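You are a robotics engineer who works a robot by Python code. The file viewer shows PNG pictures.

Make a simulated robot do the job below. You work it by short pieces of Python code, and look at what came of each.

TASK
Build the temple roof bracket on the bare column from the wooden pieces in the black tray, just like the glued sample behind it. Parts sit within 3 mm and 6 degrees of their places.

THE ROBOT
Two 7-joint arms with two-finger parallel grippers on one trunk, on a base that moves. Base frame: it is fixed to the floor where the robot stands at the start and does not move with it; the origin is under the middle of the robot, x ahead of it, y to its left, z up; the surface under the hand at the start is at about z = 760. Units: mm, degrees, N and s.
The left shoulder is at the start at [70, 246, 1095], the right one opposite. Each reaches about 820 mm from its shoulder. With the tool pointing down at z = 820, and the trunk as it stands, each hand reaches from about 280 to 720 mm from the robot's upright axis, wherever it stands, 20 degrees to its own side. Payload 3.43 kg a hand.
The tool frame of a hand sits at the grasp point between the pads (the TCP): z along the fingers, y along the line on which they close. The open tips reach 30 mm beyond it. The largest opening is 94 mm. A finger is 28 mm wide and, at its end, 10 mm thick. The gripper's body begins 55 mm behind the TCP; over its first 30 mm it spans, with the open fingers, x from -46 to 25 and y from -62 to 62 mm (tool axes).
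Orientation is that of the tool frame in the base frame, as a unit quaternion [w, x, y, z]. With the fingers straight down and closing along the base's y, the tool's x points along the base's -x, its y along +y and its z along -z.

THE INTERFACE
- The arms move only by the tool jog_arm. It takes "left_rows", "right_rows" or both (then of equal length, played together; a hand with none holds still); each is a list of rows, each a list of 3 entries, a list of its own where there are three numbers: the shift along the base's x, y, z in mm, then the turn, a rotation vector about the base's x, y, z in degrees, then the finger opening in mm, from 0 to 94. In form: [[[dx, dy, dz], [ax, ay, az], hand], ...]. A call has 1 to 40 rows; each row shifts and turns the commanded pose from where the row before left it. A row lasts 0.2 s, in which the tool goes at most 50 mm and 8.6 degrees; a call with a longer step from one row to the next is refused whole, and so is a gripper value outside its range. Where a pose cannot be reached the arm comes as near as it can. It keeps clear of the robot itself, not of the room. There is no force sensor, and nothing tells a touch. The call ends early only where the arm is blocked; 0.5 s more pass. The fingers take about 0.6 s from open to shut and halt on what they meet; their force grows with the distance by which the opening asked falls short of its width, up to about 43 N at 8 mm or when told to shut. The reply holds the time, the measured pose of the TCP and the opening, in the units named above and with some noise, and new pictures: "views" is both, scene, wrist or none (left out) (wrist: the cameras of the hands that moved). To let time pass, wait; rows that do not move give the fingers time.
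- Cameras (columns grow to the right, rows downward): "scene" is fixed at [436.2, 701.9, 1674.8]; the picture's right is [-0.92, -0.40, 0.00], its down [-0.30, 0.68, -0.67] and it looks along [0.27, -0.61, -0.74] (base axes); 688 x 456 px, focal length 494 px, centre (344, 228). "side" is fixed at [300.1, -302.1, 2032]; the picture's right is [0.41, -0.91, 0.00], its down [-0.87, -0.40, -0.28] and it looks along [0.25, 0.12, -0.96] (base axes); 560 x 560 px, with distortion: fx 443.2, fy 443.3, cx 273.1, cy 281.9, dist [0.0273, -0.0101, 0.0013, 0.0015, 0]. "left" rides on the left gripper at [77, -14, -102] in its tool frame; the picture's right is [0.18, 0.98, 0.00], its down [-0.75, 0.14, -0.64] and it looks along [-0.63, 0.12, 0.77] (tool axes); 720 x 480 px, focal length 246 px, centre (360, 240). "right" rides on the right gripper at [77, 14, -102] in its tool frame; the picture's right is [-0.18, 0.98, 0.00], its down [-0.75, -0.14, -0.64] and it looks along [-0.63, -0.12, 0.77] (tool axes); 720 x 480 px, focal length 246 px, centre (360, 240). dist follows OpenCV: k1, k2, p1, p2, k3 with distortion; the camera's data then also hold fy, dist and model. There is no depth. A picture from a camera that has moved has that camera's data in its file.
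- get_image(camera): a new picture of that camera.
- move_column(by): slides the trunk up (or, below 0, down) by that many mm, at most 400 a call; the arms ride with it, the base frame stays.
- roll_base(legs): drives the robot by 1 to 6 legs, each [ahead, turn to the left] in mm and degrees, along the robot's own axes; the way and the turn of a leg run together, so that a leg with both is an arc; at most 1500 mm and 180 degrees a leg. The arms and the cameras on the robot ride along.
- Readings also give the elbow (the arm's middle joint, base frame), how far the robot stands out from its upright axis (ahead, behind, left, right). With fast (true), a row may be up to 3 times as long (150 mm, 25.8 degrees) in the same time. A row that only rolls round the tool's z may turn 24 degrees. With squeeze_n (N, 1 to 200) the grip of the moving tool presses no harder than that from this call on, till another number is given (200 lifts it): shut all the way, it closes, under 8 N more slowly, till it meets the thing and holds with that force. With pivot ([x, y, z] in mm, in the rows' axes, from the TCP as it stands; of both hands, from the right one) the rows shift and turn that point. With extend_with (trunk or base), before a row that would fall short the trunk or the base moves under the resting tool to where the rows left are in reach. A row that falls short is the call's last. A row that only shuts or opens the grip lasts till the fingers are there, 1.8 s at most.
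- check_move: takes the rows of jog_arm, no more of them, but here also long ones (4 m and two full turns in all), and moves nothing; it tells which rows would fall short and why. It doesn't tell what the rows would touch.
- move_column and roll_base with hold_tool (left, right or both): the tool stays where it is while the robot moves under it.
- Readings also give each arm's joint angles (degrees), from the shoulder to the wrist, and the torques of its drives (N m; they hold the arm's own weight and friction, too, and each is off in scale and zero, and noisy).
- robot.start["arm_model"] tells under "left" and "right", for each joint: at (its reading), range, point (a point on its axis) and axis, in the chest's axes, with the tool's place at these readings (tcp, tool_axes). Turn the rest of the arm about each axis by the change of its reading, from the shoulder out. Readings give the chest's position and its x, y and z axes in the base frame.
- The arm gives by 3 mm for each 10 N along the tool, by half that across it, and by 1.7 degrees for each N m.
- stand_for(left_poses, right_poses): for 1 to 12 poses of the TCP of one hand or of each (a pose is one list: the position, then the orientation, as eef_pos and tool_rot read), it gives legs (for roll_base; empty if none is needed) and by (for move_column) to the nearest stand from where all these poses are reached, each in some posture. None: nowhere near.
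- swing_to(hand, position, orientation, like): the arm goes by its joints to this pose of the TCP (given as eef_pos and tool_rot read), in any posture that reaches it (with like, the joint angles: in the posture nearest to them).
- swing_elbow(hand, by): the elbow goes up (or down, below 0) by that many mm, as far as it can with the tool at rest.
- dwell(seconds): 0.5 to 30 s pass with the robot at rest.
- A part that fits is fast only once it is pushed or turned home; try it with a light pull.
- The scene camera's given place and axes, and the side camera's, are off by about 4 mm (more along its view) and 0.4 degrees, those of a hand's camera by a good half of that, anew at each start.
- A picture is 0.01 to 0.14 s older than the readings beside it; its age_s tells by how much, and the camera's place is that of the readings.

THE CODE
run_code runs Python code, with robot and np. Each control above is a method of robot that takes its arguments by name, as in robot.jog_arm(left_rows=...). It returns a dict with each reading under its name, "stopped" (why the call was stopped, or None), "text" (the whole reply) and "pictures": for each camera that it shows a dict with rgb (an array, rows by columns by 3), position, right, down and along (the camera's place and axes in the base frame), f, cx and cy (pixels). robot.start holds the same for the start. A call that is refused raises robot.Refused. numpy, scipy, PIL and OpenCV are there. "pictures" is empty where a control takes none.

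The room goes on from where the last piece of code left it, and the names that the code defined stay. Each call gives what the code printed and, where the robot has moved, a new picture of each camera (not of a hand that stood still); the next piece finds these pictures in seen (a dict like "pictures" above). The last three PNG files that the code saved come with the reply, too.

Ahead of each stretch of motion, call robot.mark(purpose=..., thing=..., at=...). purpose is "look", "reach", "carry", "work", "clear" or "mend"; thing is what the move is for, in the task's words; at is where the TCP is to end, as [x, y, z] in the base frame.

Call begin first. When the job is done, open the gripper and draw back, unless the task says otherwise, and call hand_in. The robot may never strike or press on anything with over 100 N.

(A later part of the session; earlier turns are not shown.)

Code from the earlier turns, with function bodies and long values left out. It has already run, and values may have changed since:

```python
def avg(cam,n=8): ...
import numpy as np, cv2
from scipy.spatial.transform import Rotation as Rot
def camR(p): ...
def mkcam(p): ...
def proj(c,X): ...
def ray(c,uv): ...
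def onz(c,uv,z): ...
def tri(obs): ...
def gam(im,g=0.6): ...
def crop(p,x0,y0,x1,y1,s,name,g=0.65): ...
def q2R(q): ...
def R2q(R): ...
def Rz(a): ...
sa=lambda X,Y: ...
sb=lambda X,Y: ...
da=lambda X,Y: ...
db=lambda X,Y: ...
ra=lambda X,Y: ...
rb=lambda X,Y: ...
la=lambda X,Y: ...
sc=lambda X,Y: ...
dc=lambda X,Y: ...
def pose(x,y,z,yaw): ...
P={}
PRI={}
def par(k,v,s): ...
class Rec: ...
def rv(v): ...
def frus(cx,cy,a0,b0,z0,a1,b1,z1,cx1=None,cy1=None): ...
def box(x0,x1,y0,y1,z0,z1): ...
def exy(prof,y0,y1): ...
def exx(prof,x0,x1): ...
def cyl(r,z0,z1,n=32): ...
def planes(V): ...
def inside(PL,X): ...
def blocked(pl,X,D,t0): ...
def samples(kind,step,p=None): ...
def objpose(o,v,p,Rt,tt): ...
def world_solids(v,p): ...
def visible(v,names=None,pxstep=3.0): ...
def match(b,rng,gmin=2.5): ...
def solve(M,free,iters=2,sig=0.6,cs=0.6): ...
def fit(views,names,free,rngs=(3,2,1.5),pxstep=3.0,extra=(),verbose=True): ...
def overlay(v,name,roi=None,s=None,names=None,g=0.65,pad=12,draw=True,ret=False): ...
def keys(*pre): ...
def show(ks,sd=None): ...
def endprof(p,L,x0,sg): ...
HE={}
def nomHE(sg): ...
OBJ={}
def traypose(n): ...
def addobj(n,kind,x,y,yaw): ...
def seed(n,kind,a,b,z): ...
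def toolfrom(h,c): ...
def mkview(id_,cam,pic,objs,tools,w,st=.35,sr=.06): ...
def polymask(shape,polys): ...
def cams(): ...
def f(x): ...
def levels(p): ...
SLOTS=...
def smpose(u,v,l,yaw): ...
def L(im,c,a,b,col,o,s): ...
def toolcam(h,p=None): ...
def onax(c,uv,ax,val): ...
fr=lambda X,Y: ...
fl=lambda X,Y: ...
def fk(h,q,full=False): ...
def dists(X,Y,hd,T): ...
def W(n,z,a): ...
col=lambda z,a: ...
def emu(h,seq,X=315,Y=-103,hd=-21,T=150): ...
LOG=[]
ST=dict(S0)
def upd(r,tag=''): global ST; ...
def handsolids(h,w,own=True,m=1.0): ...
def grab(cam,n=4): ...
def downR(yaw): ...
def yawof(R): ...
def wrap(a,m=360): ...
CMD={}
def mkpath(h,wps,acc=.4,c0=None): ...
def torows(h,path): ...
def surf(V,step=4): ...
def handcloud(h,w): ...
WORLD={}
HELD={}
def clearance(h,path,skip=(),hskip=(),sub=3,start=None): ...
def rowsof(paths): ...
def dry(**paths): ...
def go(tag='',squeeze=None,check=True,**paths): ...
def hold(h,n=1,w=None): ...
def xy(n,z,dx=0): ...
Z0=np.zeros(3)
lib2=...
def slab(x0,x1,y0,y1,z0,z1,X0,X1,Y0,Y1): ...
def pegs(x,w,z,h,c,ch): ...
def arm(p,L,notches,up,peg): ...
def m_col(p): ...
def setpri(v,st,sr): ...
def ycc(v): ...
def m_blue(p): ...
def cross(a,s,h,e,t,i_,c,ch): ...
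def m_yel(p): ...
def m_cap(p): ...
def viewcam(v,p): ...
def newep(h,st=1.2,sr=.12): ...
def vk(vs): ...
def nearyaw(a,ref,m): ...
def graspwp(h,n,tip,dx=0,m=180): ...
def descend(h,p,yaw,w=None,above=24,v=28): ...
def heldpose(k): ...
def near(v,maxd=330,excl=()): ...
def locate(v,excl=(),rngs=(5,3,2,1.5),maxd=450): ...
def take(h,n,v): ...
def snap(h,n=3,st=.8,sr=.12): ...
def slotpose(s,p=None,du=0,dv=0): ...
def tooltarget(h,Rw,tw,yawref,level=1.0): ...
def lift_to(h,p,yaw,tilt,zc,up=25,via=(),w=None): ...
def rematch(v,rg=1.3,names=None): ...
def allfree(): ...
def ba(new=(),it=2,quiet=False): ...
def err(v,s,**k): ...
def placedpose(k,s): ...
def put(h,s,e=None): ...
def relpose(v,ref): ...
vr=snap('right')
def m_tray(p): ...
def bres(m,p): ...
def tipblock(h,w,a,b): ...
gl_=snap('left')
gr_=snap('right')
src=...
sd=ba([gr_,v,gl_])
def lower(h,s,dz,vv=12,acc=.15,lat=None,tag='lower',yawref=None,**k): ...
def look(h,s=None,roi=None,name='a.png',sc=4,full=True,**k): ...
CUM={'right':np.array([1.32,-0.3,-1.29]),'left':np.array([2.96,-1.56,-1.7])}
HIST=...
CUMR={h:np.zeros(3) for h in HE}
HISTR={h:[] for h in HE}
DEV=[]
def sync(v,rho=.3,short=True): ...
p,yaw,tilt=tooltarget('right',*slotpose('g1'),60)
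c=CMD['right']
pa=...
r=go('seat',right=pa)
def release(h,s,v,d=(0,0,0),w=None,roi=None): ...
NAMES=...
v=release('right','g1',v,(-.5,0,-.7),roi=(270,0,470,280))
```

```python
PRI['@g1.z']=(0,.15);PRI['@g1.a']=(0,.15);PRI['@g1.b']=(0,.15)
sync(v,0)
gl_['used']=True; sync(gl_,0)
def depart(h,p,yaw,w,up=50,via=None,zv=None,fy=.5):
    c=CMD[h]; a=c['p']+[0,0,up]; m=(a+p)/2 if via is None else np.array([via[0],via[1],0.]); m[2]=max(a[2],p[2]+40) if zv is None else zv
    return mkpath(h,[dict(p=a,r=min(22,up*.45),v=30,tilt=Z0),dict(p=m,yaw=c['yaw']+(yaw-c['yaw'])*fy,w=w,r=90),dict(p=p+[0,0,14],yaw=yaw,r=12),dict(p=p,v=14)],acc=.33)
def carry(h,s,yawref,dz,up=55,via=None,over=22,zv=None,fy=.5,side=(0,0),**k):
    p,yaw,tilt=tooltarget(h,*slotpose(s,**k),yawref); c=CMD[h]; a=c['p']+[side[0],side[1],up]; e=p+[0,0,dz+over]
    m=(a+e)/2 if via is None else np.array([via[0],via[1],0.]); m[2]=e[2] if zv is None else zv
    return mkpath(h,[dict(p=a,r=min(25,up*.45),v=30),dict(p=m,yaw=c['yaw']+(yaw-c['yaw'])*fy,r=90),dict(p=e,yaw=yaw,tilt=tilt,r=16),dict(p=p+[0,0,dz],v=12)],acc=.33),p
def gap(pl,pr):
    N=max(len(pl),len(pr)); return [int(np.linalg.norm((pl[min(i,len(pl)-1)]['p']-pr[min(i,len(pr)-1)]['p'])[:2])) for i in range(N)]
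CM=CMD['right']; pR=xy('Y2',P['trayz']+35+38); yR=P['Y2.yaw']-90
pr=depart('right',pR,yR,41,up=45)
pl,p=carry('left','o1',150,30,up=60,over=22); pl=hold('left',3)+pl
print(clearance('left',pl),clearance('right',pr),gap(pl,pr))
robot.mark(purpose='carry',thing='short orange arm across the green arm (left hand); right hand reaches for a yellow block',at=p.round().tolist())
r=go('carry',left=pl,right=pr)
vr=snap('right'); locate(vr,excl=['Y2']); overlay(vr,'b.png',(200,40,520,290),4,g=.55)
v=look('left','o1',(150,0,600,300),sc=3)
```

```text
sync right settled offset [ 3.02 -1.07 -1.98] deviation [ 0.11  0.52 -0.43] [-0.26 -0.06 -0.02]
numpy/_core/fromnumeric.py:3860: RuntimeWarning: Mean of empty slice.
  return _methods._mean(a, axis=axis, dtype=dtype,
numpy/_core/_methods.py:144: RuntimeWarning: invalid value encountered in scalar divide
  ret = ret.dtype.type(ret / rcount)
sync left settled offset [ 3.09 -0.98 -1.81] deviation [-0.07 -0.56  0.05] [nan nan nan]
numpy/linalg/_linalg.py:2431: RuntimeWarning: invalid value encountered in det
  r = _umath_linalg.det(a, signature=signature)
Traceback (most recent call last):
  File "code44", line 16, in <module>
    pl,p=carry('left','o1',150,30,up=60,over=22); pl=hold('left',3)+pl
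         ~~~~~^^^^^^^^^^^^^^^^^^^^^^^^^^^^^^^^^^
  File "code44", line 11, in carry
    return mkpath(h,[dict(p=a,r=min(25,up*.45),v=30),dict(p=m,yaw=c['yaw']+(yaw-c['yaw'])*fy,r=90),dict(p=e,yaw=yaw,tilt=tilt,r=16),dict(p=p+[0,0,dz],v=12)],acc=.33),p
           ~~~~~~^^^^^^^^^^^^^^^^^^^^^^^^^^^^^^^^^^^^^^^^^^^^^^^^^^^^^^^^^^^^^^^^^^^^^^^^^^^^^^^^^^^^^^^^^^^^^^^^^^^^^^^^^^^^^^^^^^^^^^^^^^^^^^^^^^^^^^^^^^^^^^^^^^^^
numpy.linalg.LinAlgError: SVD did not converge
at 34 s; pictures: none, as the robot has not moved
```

```python
R_=viewcam(gl_,P)[1]; CMD['left']['R']=R_.copy(); CMD['left']['yaw']=yawof(R_)%360; CUMR['left']=np.zeros(3); HISTR['left']=[np.zeros(3)]; print(CMD['left'])
pl,p=carry('left','o1',150,30,up=60,over=22); pl=hold('left',3)+pl
print(clearance('left',pl),clearance('right',pr),gap(pl,pr))
robot.mark(purpose='carry',thing='short orange arm across the green arm (left hand); right hand reaches for a yellow block',at=p.round().tolist())
r=go('carry',left=pl,right=pr)
vr=snap('right'); locate(vr,excl=['Y2']); overlay(vr,'b.png',(200,40,520,290),4,g=.55)
v=look('left','o1',(150,0,600,300),sc=3)
```

```text
{'p': array([837.56,  55.33, 807.23]), 'R': array([[ 0.95, -0.32,  0.  ],
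       [-0.32, -0.95,  0.  ],
       [ 0.  , -0.  , -1.  ]]), 'yaw': np.float64(161.23229201475647), 'w': 0}
[(6.0, 14, 'part', '@g1'), (18.0, 14, 'part', '@cap'), (18.7, 14, 'hand', '@g1')] [(4.8, 0, 'hand', '@cap'), (6.5, 0, 'hand', '@g1'), (20.8, 13, 'hand', 'B5'), (20.8, 13, 'hand', 'Y2'), (21.2, 13, 'hand', 'R2'), (22.4, 13, 'hand', 'B6')] [282, 282, 304, 346, 388, 424, 434, 438, 439, 436, 431, 417, 397, 387, 387]
carry left t=37.2 cmd [ 698.23 -188.9   941.5 ] cam-cmd [-0.44  0.23  1.76] [-0.07 -0.07  0.28] read-cmd [-0.23 -0.9   3.9 ] w 14.8 q [100, 27, 61, 114, 68, 76, 55]
carry right t=37.2 cmd [ 594.81 -562.5   837.81] cam-cmd [-0.4   0.2  -0.83] [ 0.1  -0.09 -0.17] read-cmd [ 0.39 -1.8   0.19] w 40.3 q [118, 25, 2, 105, -45, -20, 19]
v20right n 1112 of 1463 med 0.21 | 
v20right.x=-0.34(0.07)  v20right.y=0.14(0.06)  v20right.z=-0.73(0.11)  v20right.a=0.16(0.05)  v20right.b=-0.01(0.03)  v20right.c=-0.13(0.02)
v21left n 1398 of 1643 med 0.20 | 
v21left.x=0.56(0.05)  v21left.y=0.98(0.06)  v21left.z=2.41(0.05)  v21left.a=0.03(0.02)  v21left.b=0.04(0.02)  v21left.c=0.21(0.01)
held resid [0.58]
v21left OL:124/0.06 R1:115/0.08 GL:199/0.14 B1:94/0.25 B3:107/0.13 B5:159/0.22 B6:31/0.23 B7:134/0.19 B8:83/0.20 COL:96/0.19 @cap:246/0.21 @g1:262/0.21 hOS:161/0.28
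v21left.x=0.28(0.34)  v21left.y=0.87(0.24)  v21left.z=2.17(0.25)  v21left.a=0.01(0.05)  v21left.b=-0.01(0.05)  v21left.c=0.21(0.04)
ba 8.0s
hOS.x=26.10  hOS.y=0.01  hOS.z=42.69  hOS.a=0.03  hOS.b=-0.21  hOS.c=-179.92
part - seat (seat frame) [ 0.21 -1.02 32.36] rot [ 0.18 -0.01  0.11]
at 37 s; pictures: scene, right, left, side, b.png, a.png
```

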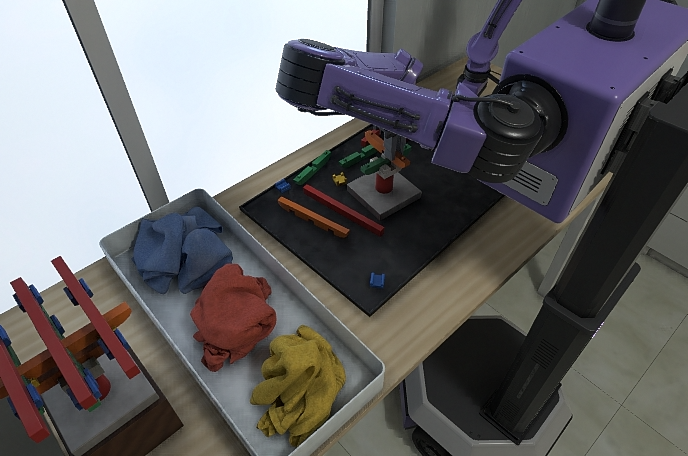

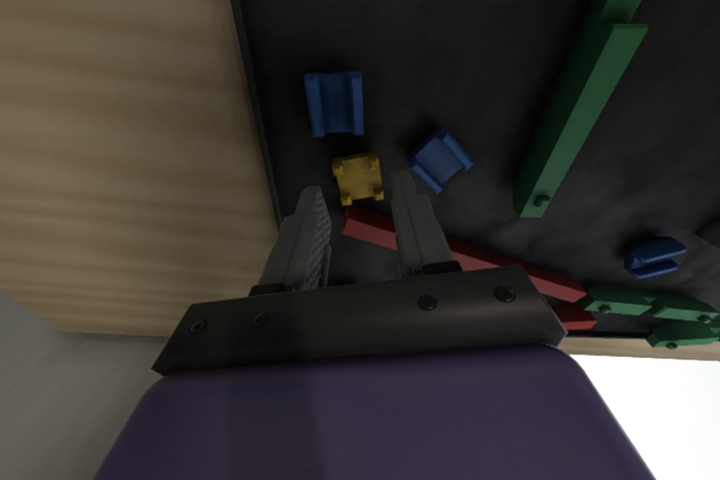

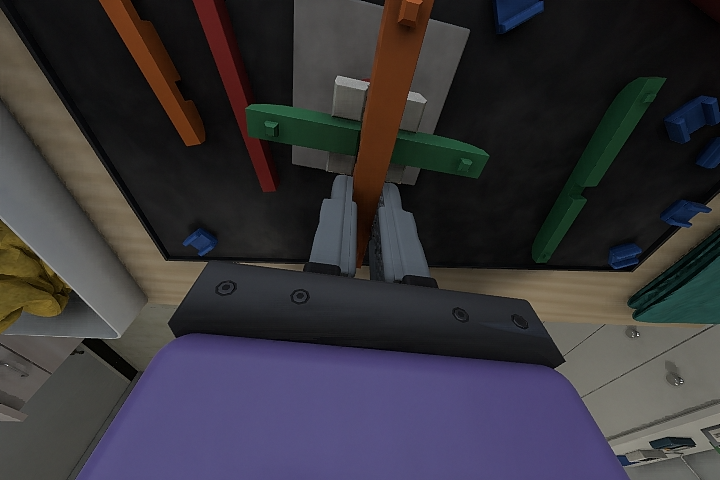

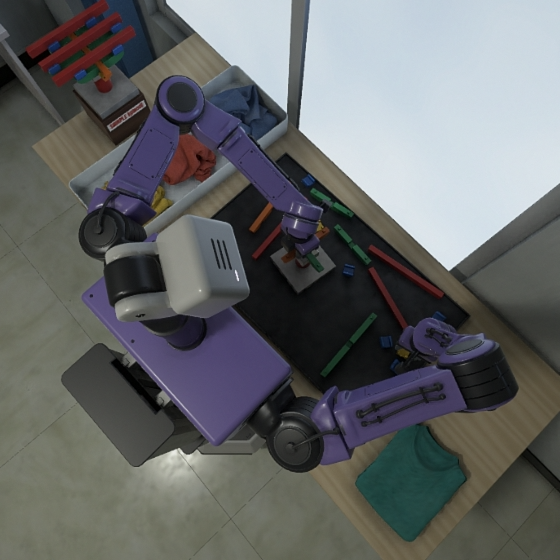

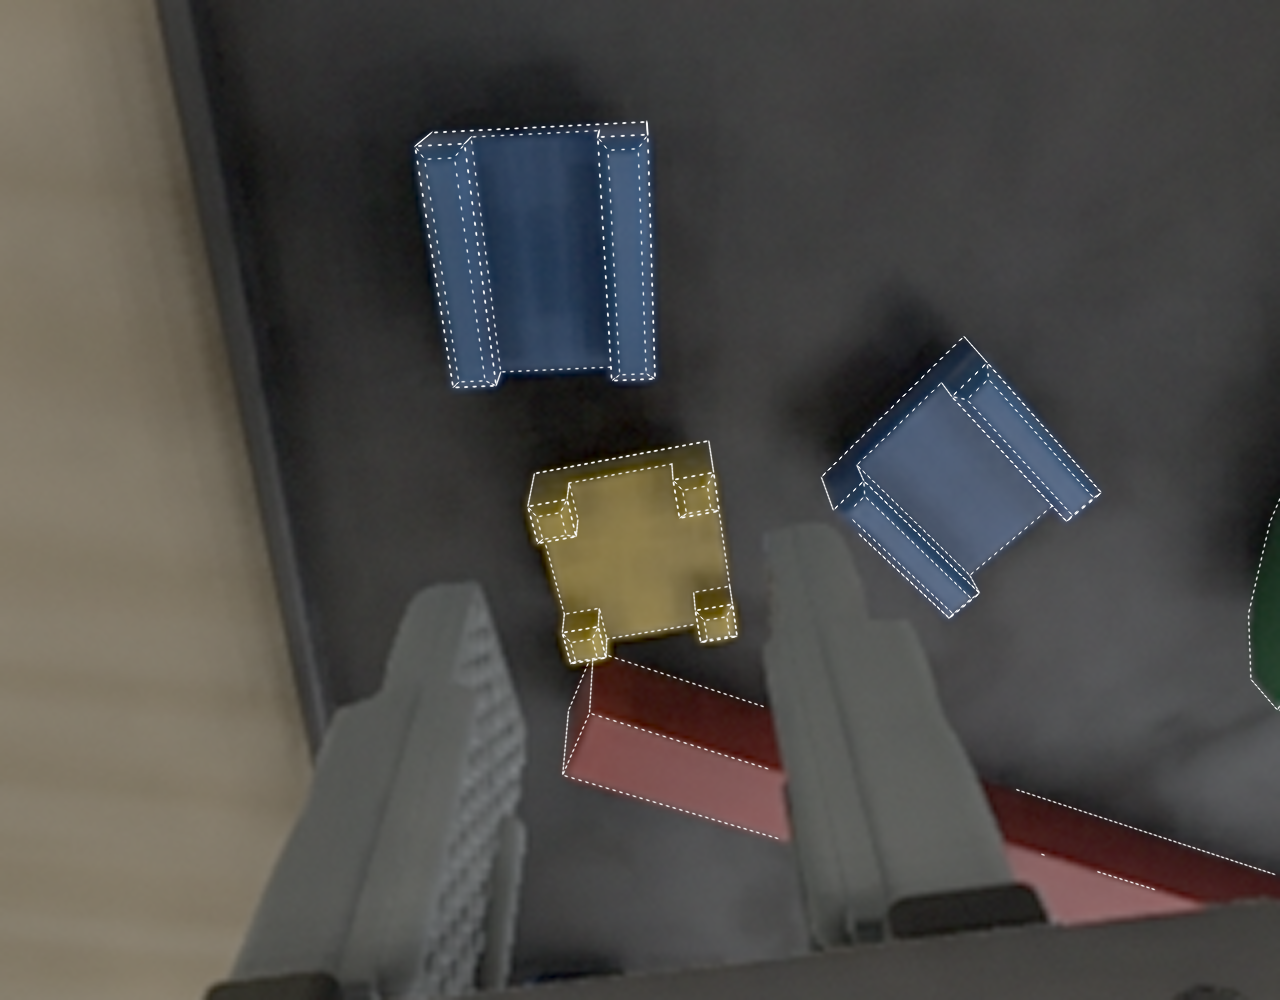

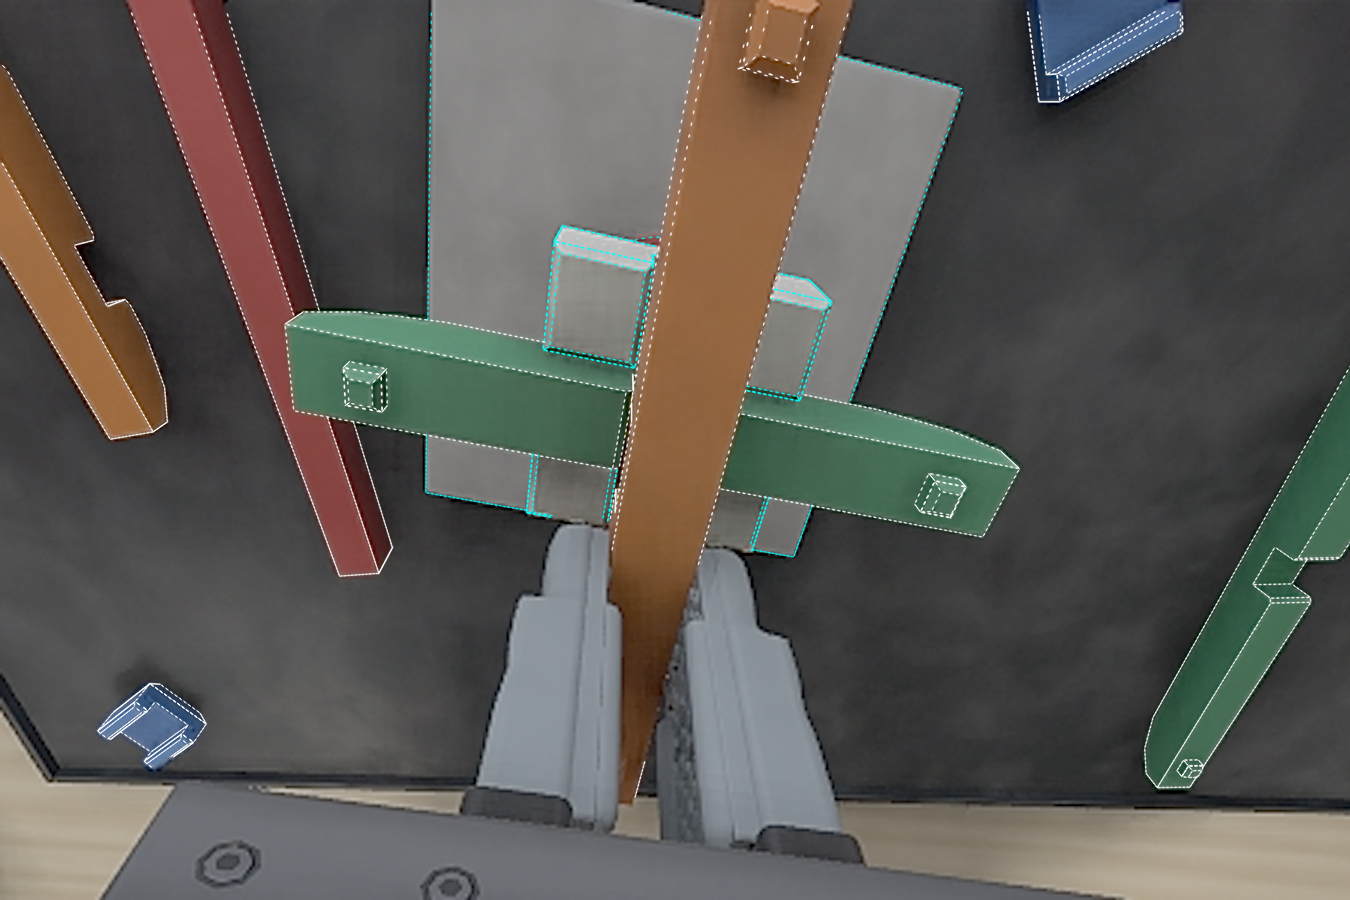

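```python
def heldcheck(v):
    h=v['cam']; n=HELD[h]['name']; ks=keys(n+'.'); p0={k:P[k] for k in ks}; pr0={k:PRI[k] for k in ks}
    for k,s in zip(ks,(1,.4,.5,.5,1.5,.6)): PRI[k]=(P[k],s)
    sd,_=fit([v],[n],ks,rngs=(4,2.5,1.5),verbose=False); d=np.array([P[k]-p0[k] for k in ks]); print('held change',d,'sd',np.array([sd[k] for k in ks]))
    P.update(p0); PRI.update(pr0); return d
heldcheck(v); heldcheck(gl_)
show(keys('@'))
def cur(s):
    return WORLD['@'+s]['pose'](P)
def uv(X):
    return Rz(P['COL.yaw']+90).T@(X-[P['COL.x'],P['COL.y'],P['trayz']])
def pt(s,x,z=24):
    R,t=cur(s); return uv(t+R@[x,0,z])
def relyaw(s):
    R,_=cur(s); return wrap(np.degrees(np.arctan2(R[1,0],R[0,0]))-P['COL.yaw']-90,90)
def seat(s):
    """offset (du,dv,dyaw) of the best seat, from the parts that carry it"""
    kind,u,v_,l,yw=SLOTS[s]
    if s=='o1': q=((pt('g1',0)[0]+pt('cap',0)[0])/2,pt('g1',0)[1]); a=relyaw('cap')
    elif s in('b1+','b1-'): q=pt('g1',u); a=relyaw('g1')
    elif s in('y+','y-'): q=pt('o1',v_); a=relyaw('o1')
    elif s=='gl':
        A_,B_=pt('b1+',0),pt('b1-',0); q=(np.mean([pt(k,0)[0] for k in('y+','y-')]),(A_[1]+B_[1])/2); a=np.degrees((A_[1]-B_[1])/120)
    elif s in('g+','g-'): q=pt('y'+s[1],0); a=relyaw('y'+s[1])*.6
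    elif s=='ol':
        Q=np.array([pt(k,0) for k in('g+','gl','g-')]); Y=np.array([pt(k,0) for k in('y+','y-')]); e=Q[:,1]-[60,0,-60]
        q=((Q[:,0].sum()+Y[:,0].sum())/5,(e.max()+e.min())/2); a=-np.degrees((Q[0,0]+Y[0,0]-Q[2,0]-Y[1,0])/240)
    elif kind=='blue':
        g={'0':'gl','+':'g+','-':'g-'}[s[2]]; q=pt(g,u); a=relyaw(g)
    elif kind=='beam':
        A_,B_=pt('b+'+s[1],0),pt('b-'+s[1],0); q=(0,(A_[1]+B_[1])/2); a=np.degrees((A_[1]-B_[1])/(A_[0]-B_[0]))
    return dict(du=q[0]-u,dv=q[1]-v_,da=a)
def slotpose(s,p=None,du=0,dv=0,da=0):
    p=P if p is None else p
    kind,u,v_,l,yaw=SLOTS[s]; a=p['COL.yaw']+90
    return Rz(a+yaw+da),np.array([p['COL.x'],p['COL.y'],p['trayz']+levels(p)[l]])+Rz(a)@[u+du,v_+dv,0]
def look(h,s=None,roi=None,name='a.png',sc=4):
    v=snap(h); locate(v,rngs=(4,2.5,1.5))
    if HELD.get(h): heldcheck(v)
    sd=ba([v],quiet=True)
    if HELD.get(h): show(keys(HELD[h]['name']+'.'))
    if s:
        k=seat(s); print('seat',{a:round(float(b),2) for a,b in k.items()}); v['err']=err(v,s); v['serr']=err(v,s,**k)
    if roi: overlay(v,name,roi,sc,g=.55)
    return v
print(seat('o1'))
sync(v,.25,short=False)
lower('left','o1',14.5,**seat('o1'))
v=look('left','o1',(220,0,520,290))
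```

```text
held change [-0.36 -0.05  0.33 -0.36 -0.9  -0.27] sd [0.28 0.08 0.39 0.18 0.62 0.11]
held change [-0.23 -0.1   0.22 -0.32 -0.58  0.02] sd [0.28 0.12 0.38 0.25 0.62 0.11]
@cap.x=-0.37  @cap.y=0.21  @cap.z=-0.07  @cap.a=-0.02  @cap.b=0.07  @cap.c=0.09  @g1.x=0.02  @g1.y=0.64  @g1.z=-0.04  @g1.a=-0.15  @g1.b=-0.17  @g1.c=-0.04
{'du': np.float64(-0.1963481892339314), 'dv': np.float64(0.7007529783401958), 'da': np.float64(0.08940073061938847)}
sync left settled offset [ 3.09 -0.98 -1.81] deviation [0.28 0.87 2.17] [ 0.01 -0.   -0.1 ]
lower left t=38.4 cmd [ 697.41 -188.94  925.8 ] cam-cmd [-1.26 -0.76 -0.59] [-0.14 -0.11  0.1 ] read-cmd [-1.01 -1.16  1.  ] w 14.8 q [98, 26, 60, 113, 66, 74, 56]
v22left n 1429 of 1659 med 0.16 | 
v22left.x=-0.39(0.03)  v22left.y=-0.40(0.04)  v22left.z=-0.84(0.04)  v22left.a=-0.14(0.01)  v22left.b=0.08(0.02)  v22left.c=0.04(0.01)
held change [-0.35 -0.02  0.35 -0.32 -0.88 -0.27] sd [0.28 0.08 0.39 0.18 0.63 0.11]
hOS.x=26.00  hOS.y=0.01  hOS.z=42.70  hOS.a=0.05  hOS.b=-0.25  hOS.c=-179.99
seat {'du': -0.25, 'dv': 0.81, 'da': 0.09}
part - seat (seat frame) [ 0.99  0.91 13.74] rot [ 0.15 -0.01  0.04]
part - seat (seat frame) [ 0.18  0.66 13.74] rot [ 0.15 -0.01 -0.05]
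at 38 s; pictures: scene, left, side, a.png
```

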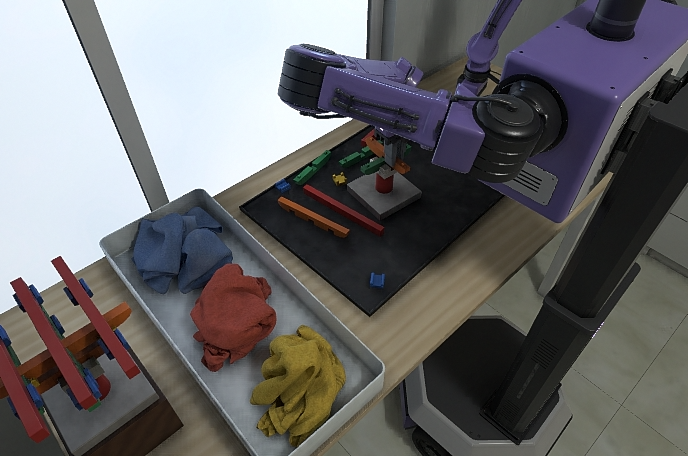

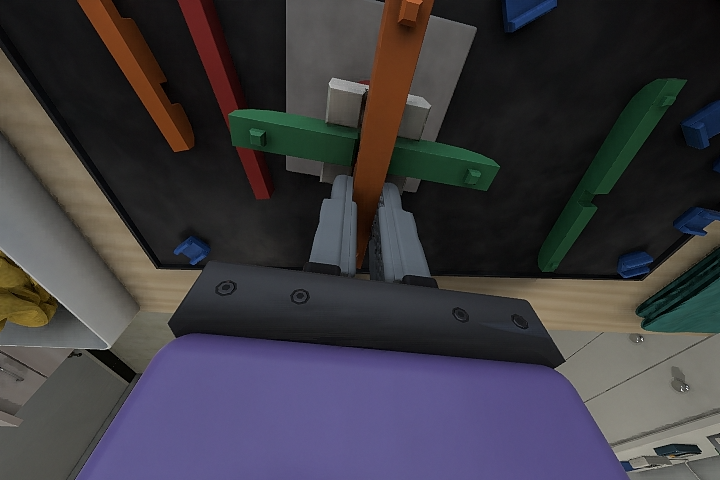

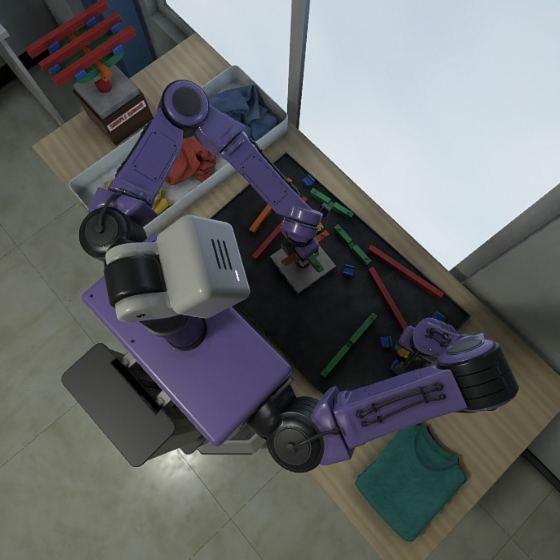

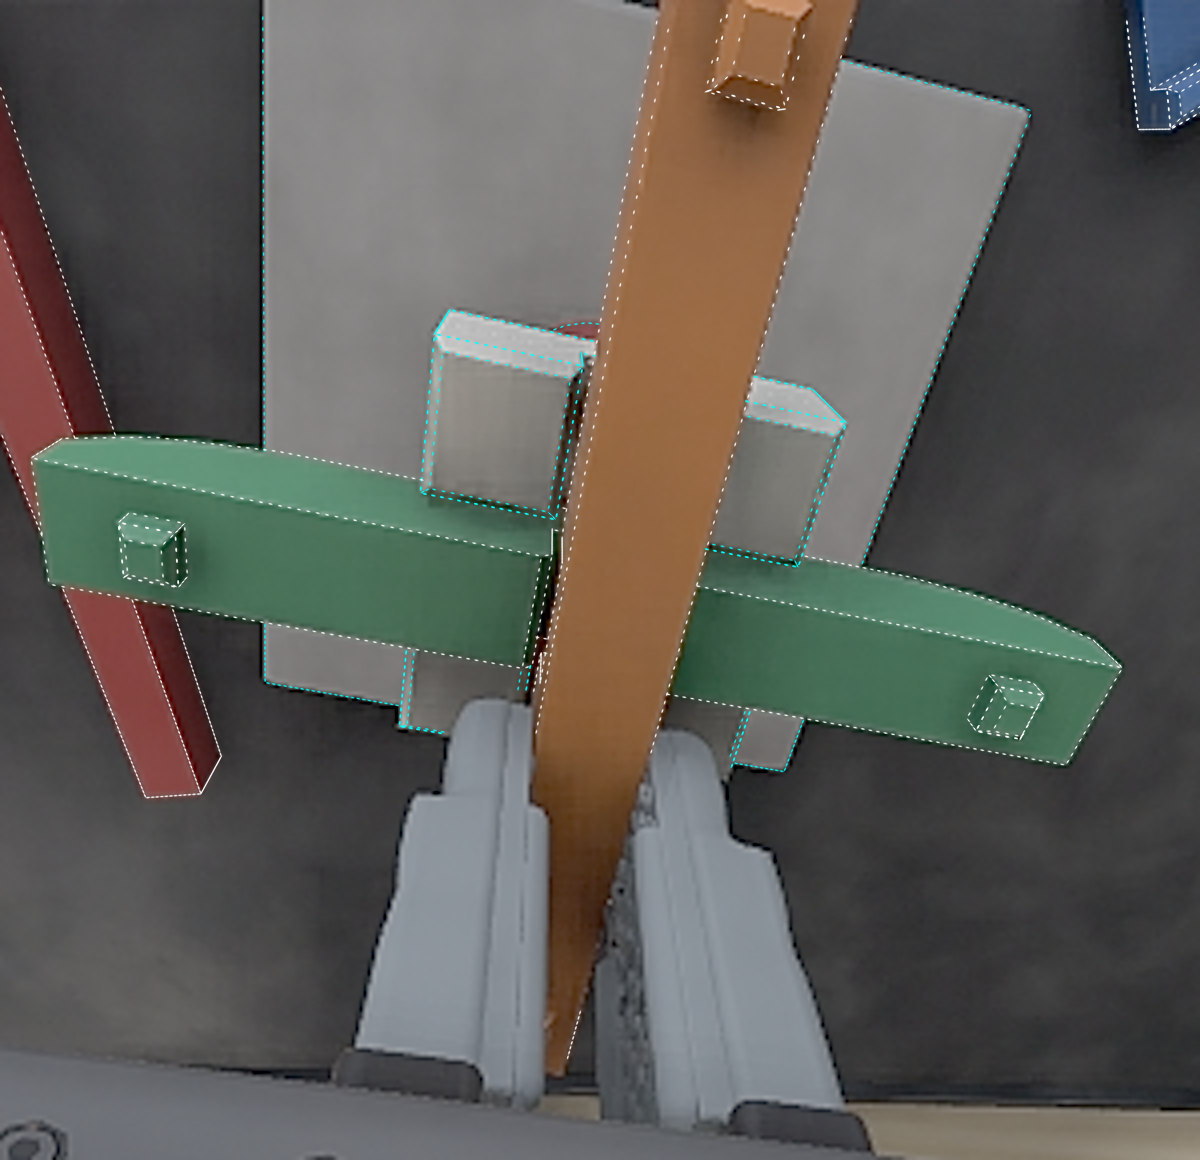

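```python
_seat=seat
def seat(s):
    k=_seat(s)
    for a in('du','dv'): k[a]=k[a]-np.clip(k[a]*.4,-.25,.25)
    k['da']*=.7
    return k
def insert(h,s,z1=.4,tag='seat',vv=4):
    p,yaw,tilt=tooltarget(h,*slotpose(s,**seat(s)),CMD[h]['yaw']); c=CMD[h]; print('trim',c['p']-p); z0=c['p'][2]-p[2]
    pa=mkpath(h,[dict(p=[p[0],p[1],c['p'][2]-.4],yaw=yaw,tilt=tilt,r=.8,v=2),dict(p=p+[0,0,max(z0-4,(z0+z1)/2)],v=3),dict(p=p+[0,0,z1],v=vv)],acc=.04)
    r=go(tag,**{h:pa}); print(np.array(r[h+'_joint torques'])-LOG[-2][1][h+'_joint torques'],r['chest axes'][2]); return r
sync(v,.5)
insert('left','o1',.4)
v=look('left','o1',(220,0,520,290))
```

```text
sync left settled offset [ 3.03 -1.02 -1.85] deviation [-0.27 -0.14 -0.15] [-0.09  0.02 -0.04]
trim [-0.54 -0.28 13.82]
seat left t=40.0 cmd [ 697.68 -188.98  911.72] cam-cmd [-0.05 -1.23 -0.58] [-0.17  0.05  0.08] read-cmd [ 1.02 -1.32  0.58] w 14.8 q [97, 25, 60, 111, 65, 73, 57]
[ 0.01  0.07 -0.36 -0.37 -0.04 -0.1  -0.04] [0.0002, -0.0002, 1.0]
v23left n 1373 of 1645 med 0.19 | 
v23left.x=0.12(0.03)  v23left.y=0.06(0.03)  v23left.z=-0.18(0.04)  v23left.a=-0.15(0.01)  v23left.b=-0.01(0.02)  v23left.c=-0.03(0.01)
held change [-0.17 -0.02  0.21 -0.17 -0.41 -0.15] sd [0.31 0.1  0.39 0.21 0.7  0.13]
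hOS.x=25.99  hOS.y=0.01  hOS.z=42.70  hOS.a=0.03  hOS.b=-0.24  hOS.c=-180.02
seat {'du': -0.14, 'dv': 0.51, 'da': 0.06}
part - seat (seat frame) [0.4  0.15 0.27] rot [0.1  0.07 0.  ]
part - seat (seat frame) [-0.11  0.01  0.27] rot [ 0.1   0.07 -0.06]
at 40 s; pictures: scene, left, side, a.png
```

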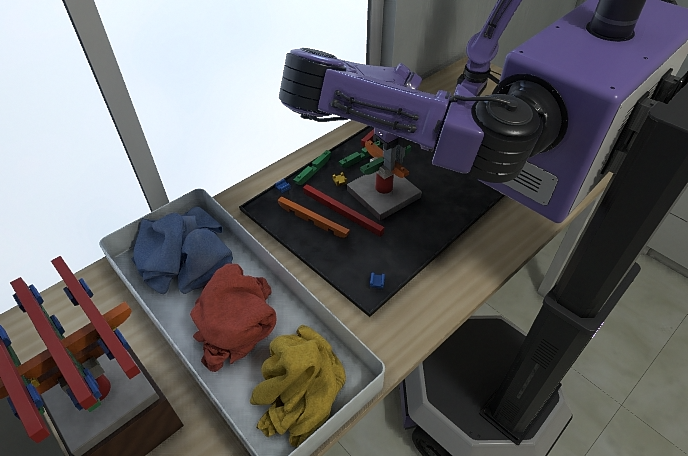

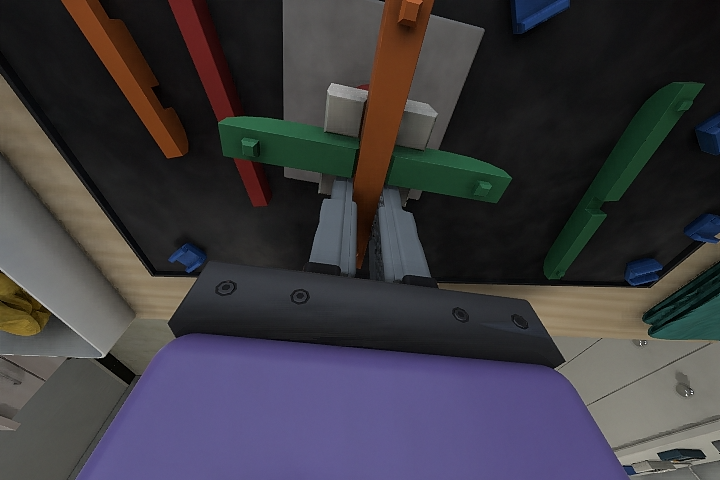

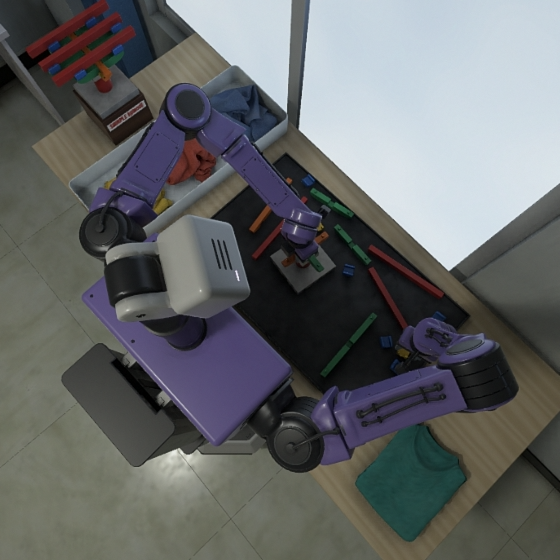

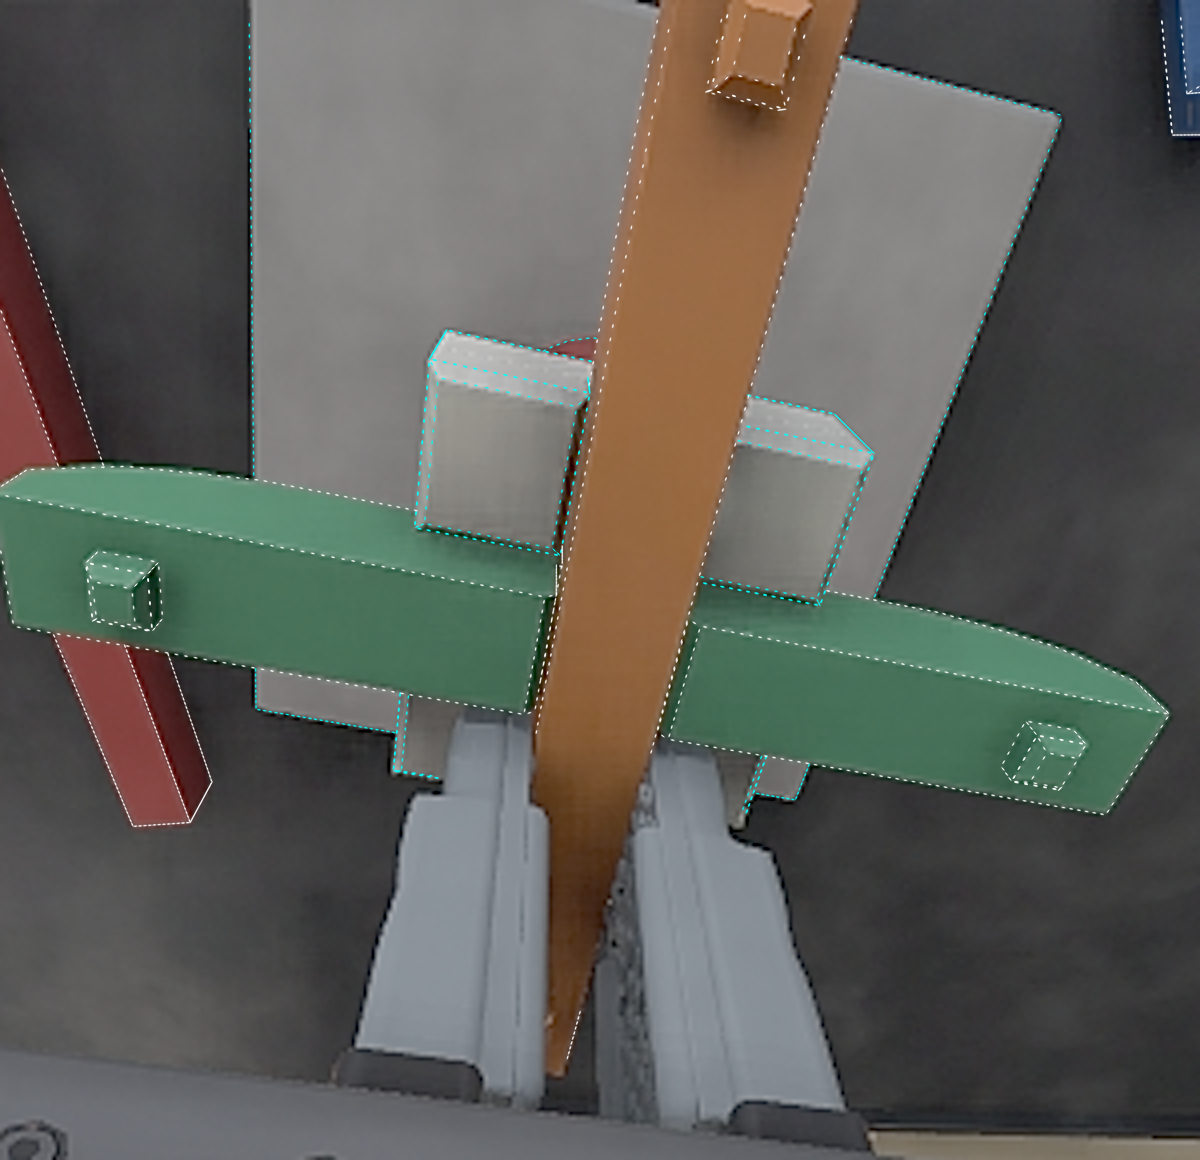

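```python
sync(v,.3)
v=release('left','o1',v,roi=(220,0,520,290))
```

```text
sync left settled offset [ 3.03 -1.03 -1.89] deviation [ 0.01 -0.06 -0.19] [-0.12  0.05  0.01]
open left t=40.6 cmd [ 697.82 -188.94  911.7 ] cam-cmd [-1.41 -1.65 -0.99] [-0.07  0.01  0.09] read-cmd [-0.82 -0.76  1.5 ] w 26.9 q [97, 25, 60, 111, 65, 73, 57]
v24left n 1395 of 1648 med 0.17 | 
v24left.x=-0.81(0.03)  v24left.y=-0.57(0.03)  v24left.z=-0.53(0.04)  v24left.a=-0.09(0.01)  v24left.b=-0.00(0.02)  v24left.c=-0.01(0.01)
v24left OL:131/0.09 R1:113/0.06 GL:227/0.14 B1:83/0.14 B3:104/0.23 B5:47/0.19 B7:72/0.22 B8:92/0.21 COL:95/0.11 @cap:283/0.22 @g1:327/0.23 @o1:191/0.21
v24left.x=-0.69(0.27)  v24left.y=-0.56(0.21)  v24left.z=-0.48(0.22)  v24left.a=-0.08(0.04)  v24left.b=0.01(0.04)  v24left.c=-0.01(0.04)
ba 13.7s
@o1.x=0.37(0.12)  @o1.y=0.02(0.11)  @o1.z=0.02(0.27)  @o1.a=-0.06(0.25)  @o1.b=-0.07(0.24)  @o1.c=-0.06(0.06)
at 41 s; pictures: scene, left, side, a.png
```

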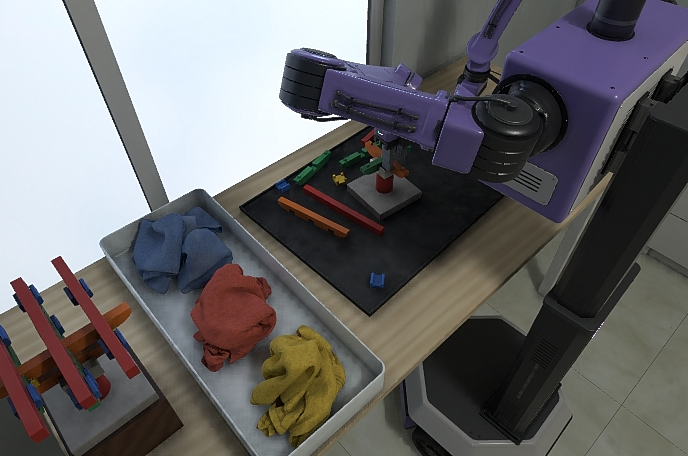

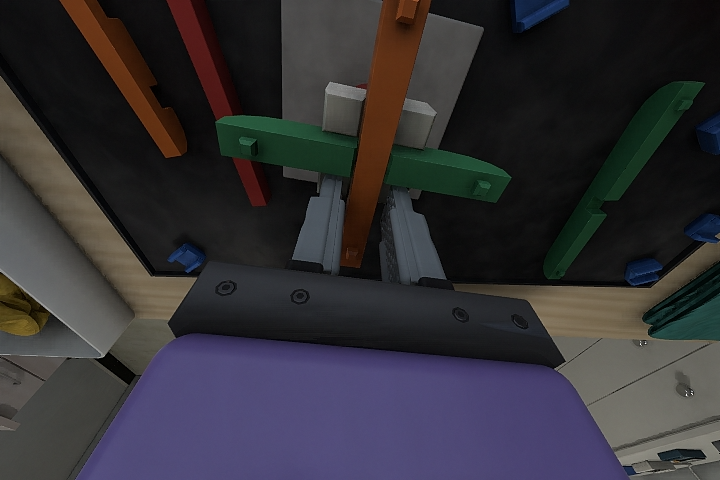

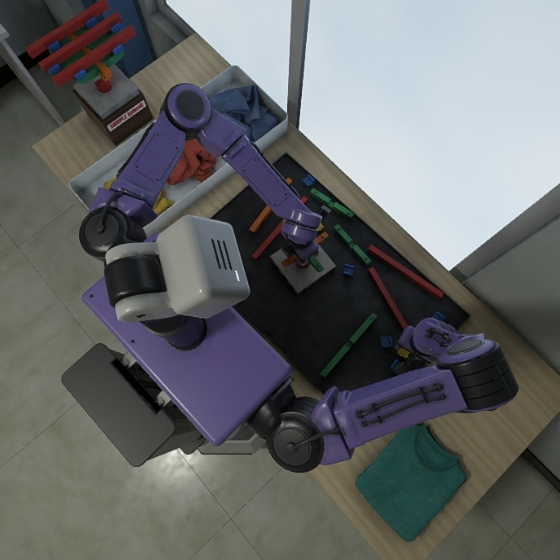

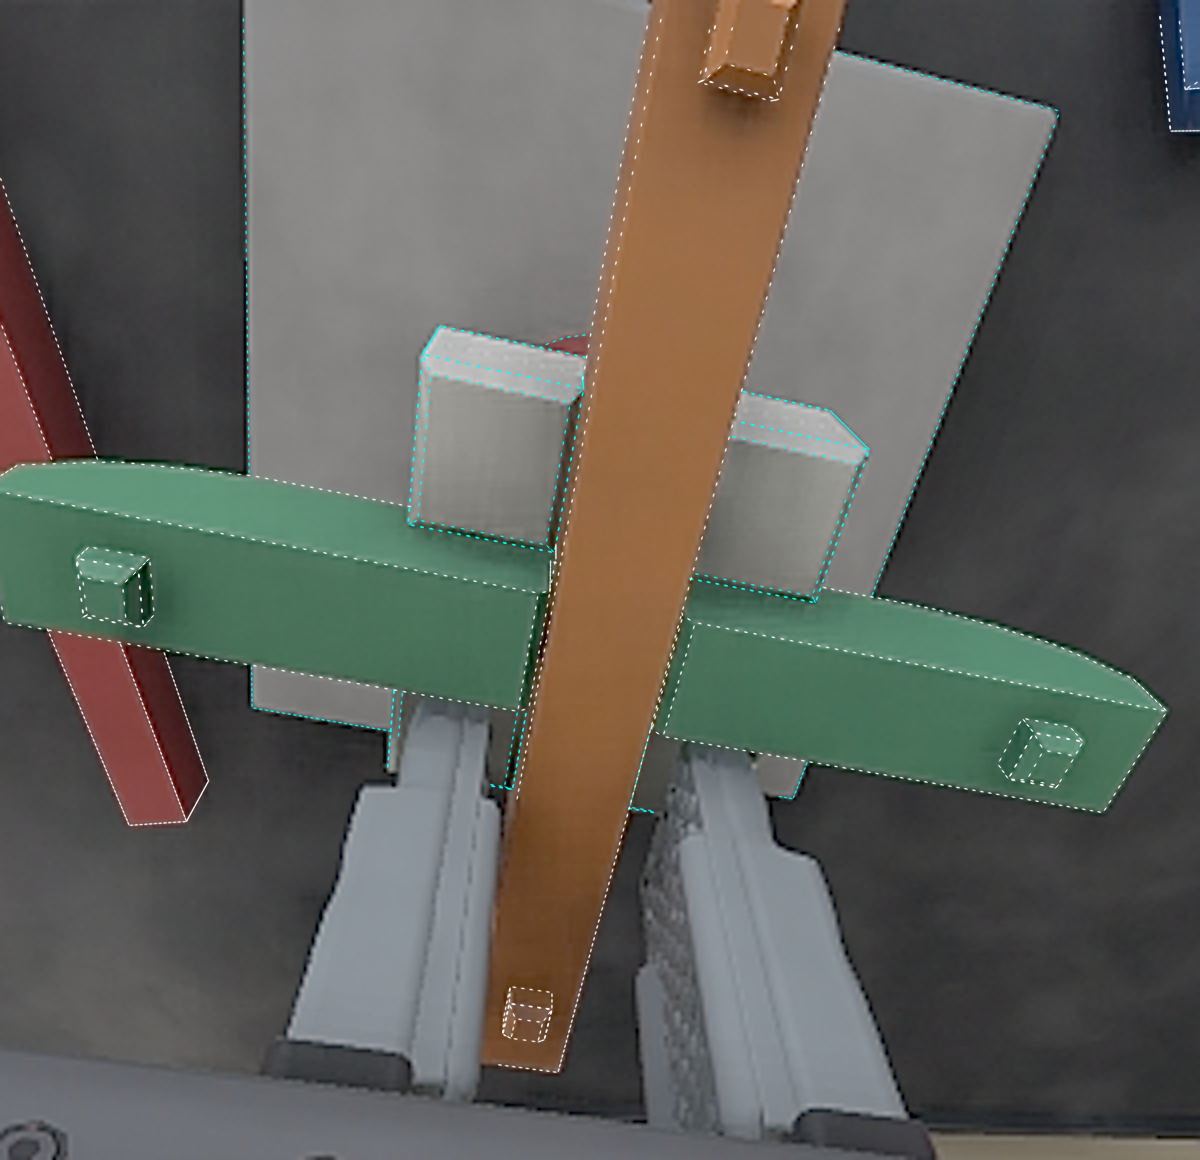

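```python
def settle_pri(k):
    for a in 'zab': PRI[k+'.'+a]=(0,.15)
settle_pri('@o1'); sync(v,0)
def prelook(h,n,roi=None,name='b.png'):
    """fresh picture from the hover; checks that the piece is where the map has it"""
    v=snap(h); locate(v,excl=[n],rngs=(4,2.5,1.5)); ks=[n+'.x',n+'.y',n+'.yaw']; p0=np.array([P[k] for k in ks])
    sd,M_=fit([v],[n],ks,rngs=(4,2.5,1.5),verbose=False); d=np.array([P[k] for k in ks])-p0
    r=np.concatenate([bres(m,P) for m in M_]); frac=len(r)/sum(m['n0'] for m in M_); print(n,'moved by',d,'resid %.2f'%np.median(np.abs(r)),'found %.2f'%frac)
    if roi: overlay(v,name,roi,3,g=.55)
    if np.abs(d[:2]).max()>1.5 or abs(d[2])>2.5 or np.median(np.abs(r))>.45 or frac<.5:
        for k,a in zip(ks,p0): P[k]=a
        overlay(v,name,(150,0,570,290),3,g=.55); raise RuntimeError('piece not as mapped')
    ba([v],quiet=True); return v
def withtray(f,*a,**k):
    WORLD['TRAY']=OBJ['TRAY']
    try: return f(*a,**k)
    finally: del WORLD['TRAY']
def gripath(h,n,tip,dx=0,m=180,above=18,w=None):
    p,yaw=graspwp(h,n,tip,dx,m); pa=descend(h,p,yaw,above=above,w=w); cl=withtray(clearance,h,pa); print('grip clearance',cl)
    return pa+[pa[-1],dict(pa[-1],w=0)],p,cl
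vr=prelook('right','Y2'); sync(vr,.5)
pr,p,cl=gripath('right','Y2',5.5,m=90,w=39)
pl=depart('left',xy('B1',P['trayz']+35.5+36),P['B1.yaw']+180,42,up=45,via=(700,-30),zv=935)
print(clearance('left',pl))
assert cl[0][0]>2.5
pr=hold('right',len(pl)-len(pr))+pr
robot.mark(purpose='reach',thing='yellow block (right hand) and blue block (left hand)',at=p.round().tolist())
r=go('grip',squeeze=18,left=pl,right=pr)
g=snap('right'); take('right','Y2',g); ba([g],quiet=True); overlay(g,'a.png',(280,120,440,280),5,g=.55)
```

```text
sync left settled offset [ 2.93 -1.11 -1.97] deviation [-0.59 -0.5  -0.46] [-0.09  0.03  0.01]
v25right n 1116 of 1466 med 0.19 | 
v25right.x=-0.01(0.06)  v25right.y=-0.10(0.06)  v25right.z=-0.75(0.11)  v25right.a=0.21(0.05)  v25right.b=0.02(0.03)  v25right.c=-0.10(0.02)
Y2 moved by [-0.01 -0.22  0.03] resid 0.14 found 0.88
sync right settled offset [ 3.02 -1.08 -2.09] deviation [-0.01 -0.03 -0.56] [-0.11 -0.    0.07]
grip clearance [(1.4, 3, 'hand', 'B5'), (2.8, 3, 'hand', 'Y2'), (7.0, 2, 'hand', 'B6'), (11.7, 3, 'hand', 'R2')]
[(3.2, 0, 'hand', '@cap'), (3.9, 0, 'hand', '@g1'), (6.6, 0, 'hand', '@o1'), (19.3, 10, 'hand', 'B1')]
Traceback (most recent call last):
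  File "code49", line 26, in <module>
    assert cl[0][0]>2.5
           ^^^^^^^^^^^^
AssertionError
at 41 s; pictures: none, as the robot has not moved
```

```python
pr,p,cl=gripath('right','Y2',5.5,m=90,w=36.5,above=20)
pr=hold('right',len(pl)-len(pr))+pr
robot.mark(purpose='reach',thing='yellow block (right hand) and blue block (left hand)',at=p.round().tolist())
r=go('grip',squeeze=18,left=pl,right=pr)
g=snap('right'); take('right','Y2',g); ba([g],quiet=True); overlay(g,'a.png',(270,60,500,280),4,g=.55)
```

```text
grip clearance [(2.0, 3, 'hand', 'B5'), (2.2, 2, 'hand', 'Y2'), (7.2, 2, 'hand', 'B6'), (11.3, 2, 'hand', 'R2')]
grip left t=43.4 cmd [632.06  77.04 836.24] cam-cmd [-0.33 -2.66  1.37] [0.25 0.16 0.05] read-cmd [-1.06 -1.84  3.56] w 42.3 q [112, 71, 14, 139, 30, 60, 10]
grip right t=43.4 cmd [ 595.06 -562.58  800.24] cam-cmd [ 1.74 -0.14  0.45] [-0.22 -0.23 -0.1 ] read-cmd [ 1.94 -0.22  1.06] w 29.7 q [111, 23, 3, 100, -45, -16, 19]
v26right n 1235 of 1466 med 0.20 | 
v26right.x=1.51(0.03)  v26right.y=-0.25(0.03)  v26right.z=0.24(0.08)  v26right.a=-0.19(0.04)  v26right.b=-0.04(0.02)  v26right.c=-0.09(0.01)
as it lay, in tool frame [ 1.57  0.15 35.74] yaw 0.09481439183151963
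v26right n 193 of 224 med 0.22 | 
hY2.x=1.15(0.14)  hY2.y=-0.26(0.12)  hY2.z=35.70(0.21)  hY2.a=0.14(0.34)  hY2.b=0.01(0.23)  hY2.c=90.02(0.30)
at 43 s; pictures: scene, right, left, side, a.png
```

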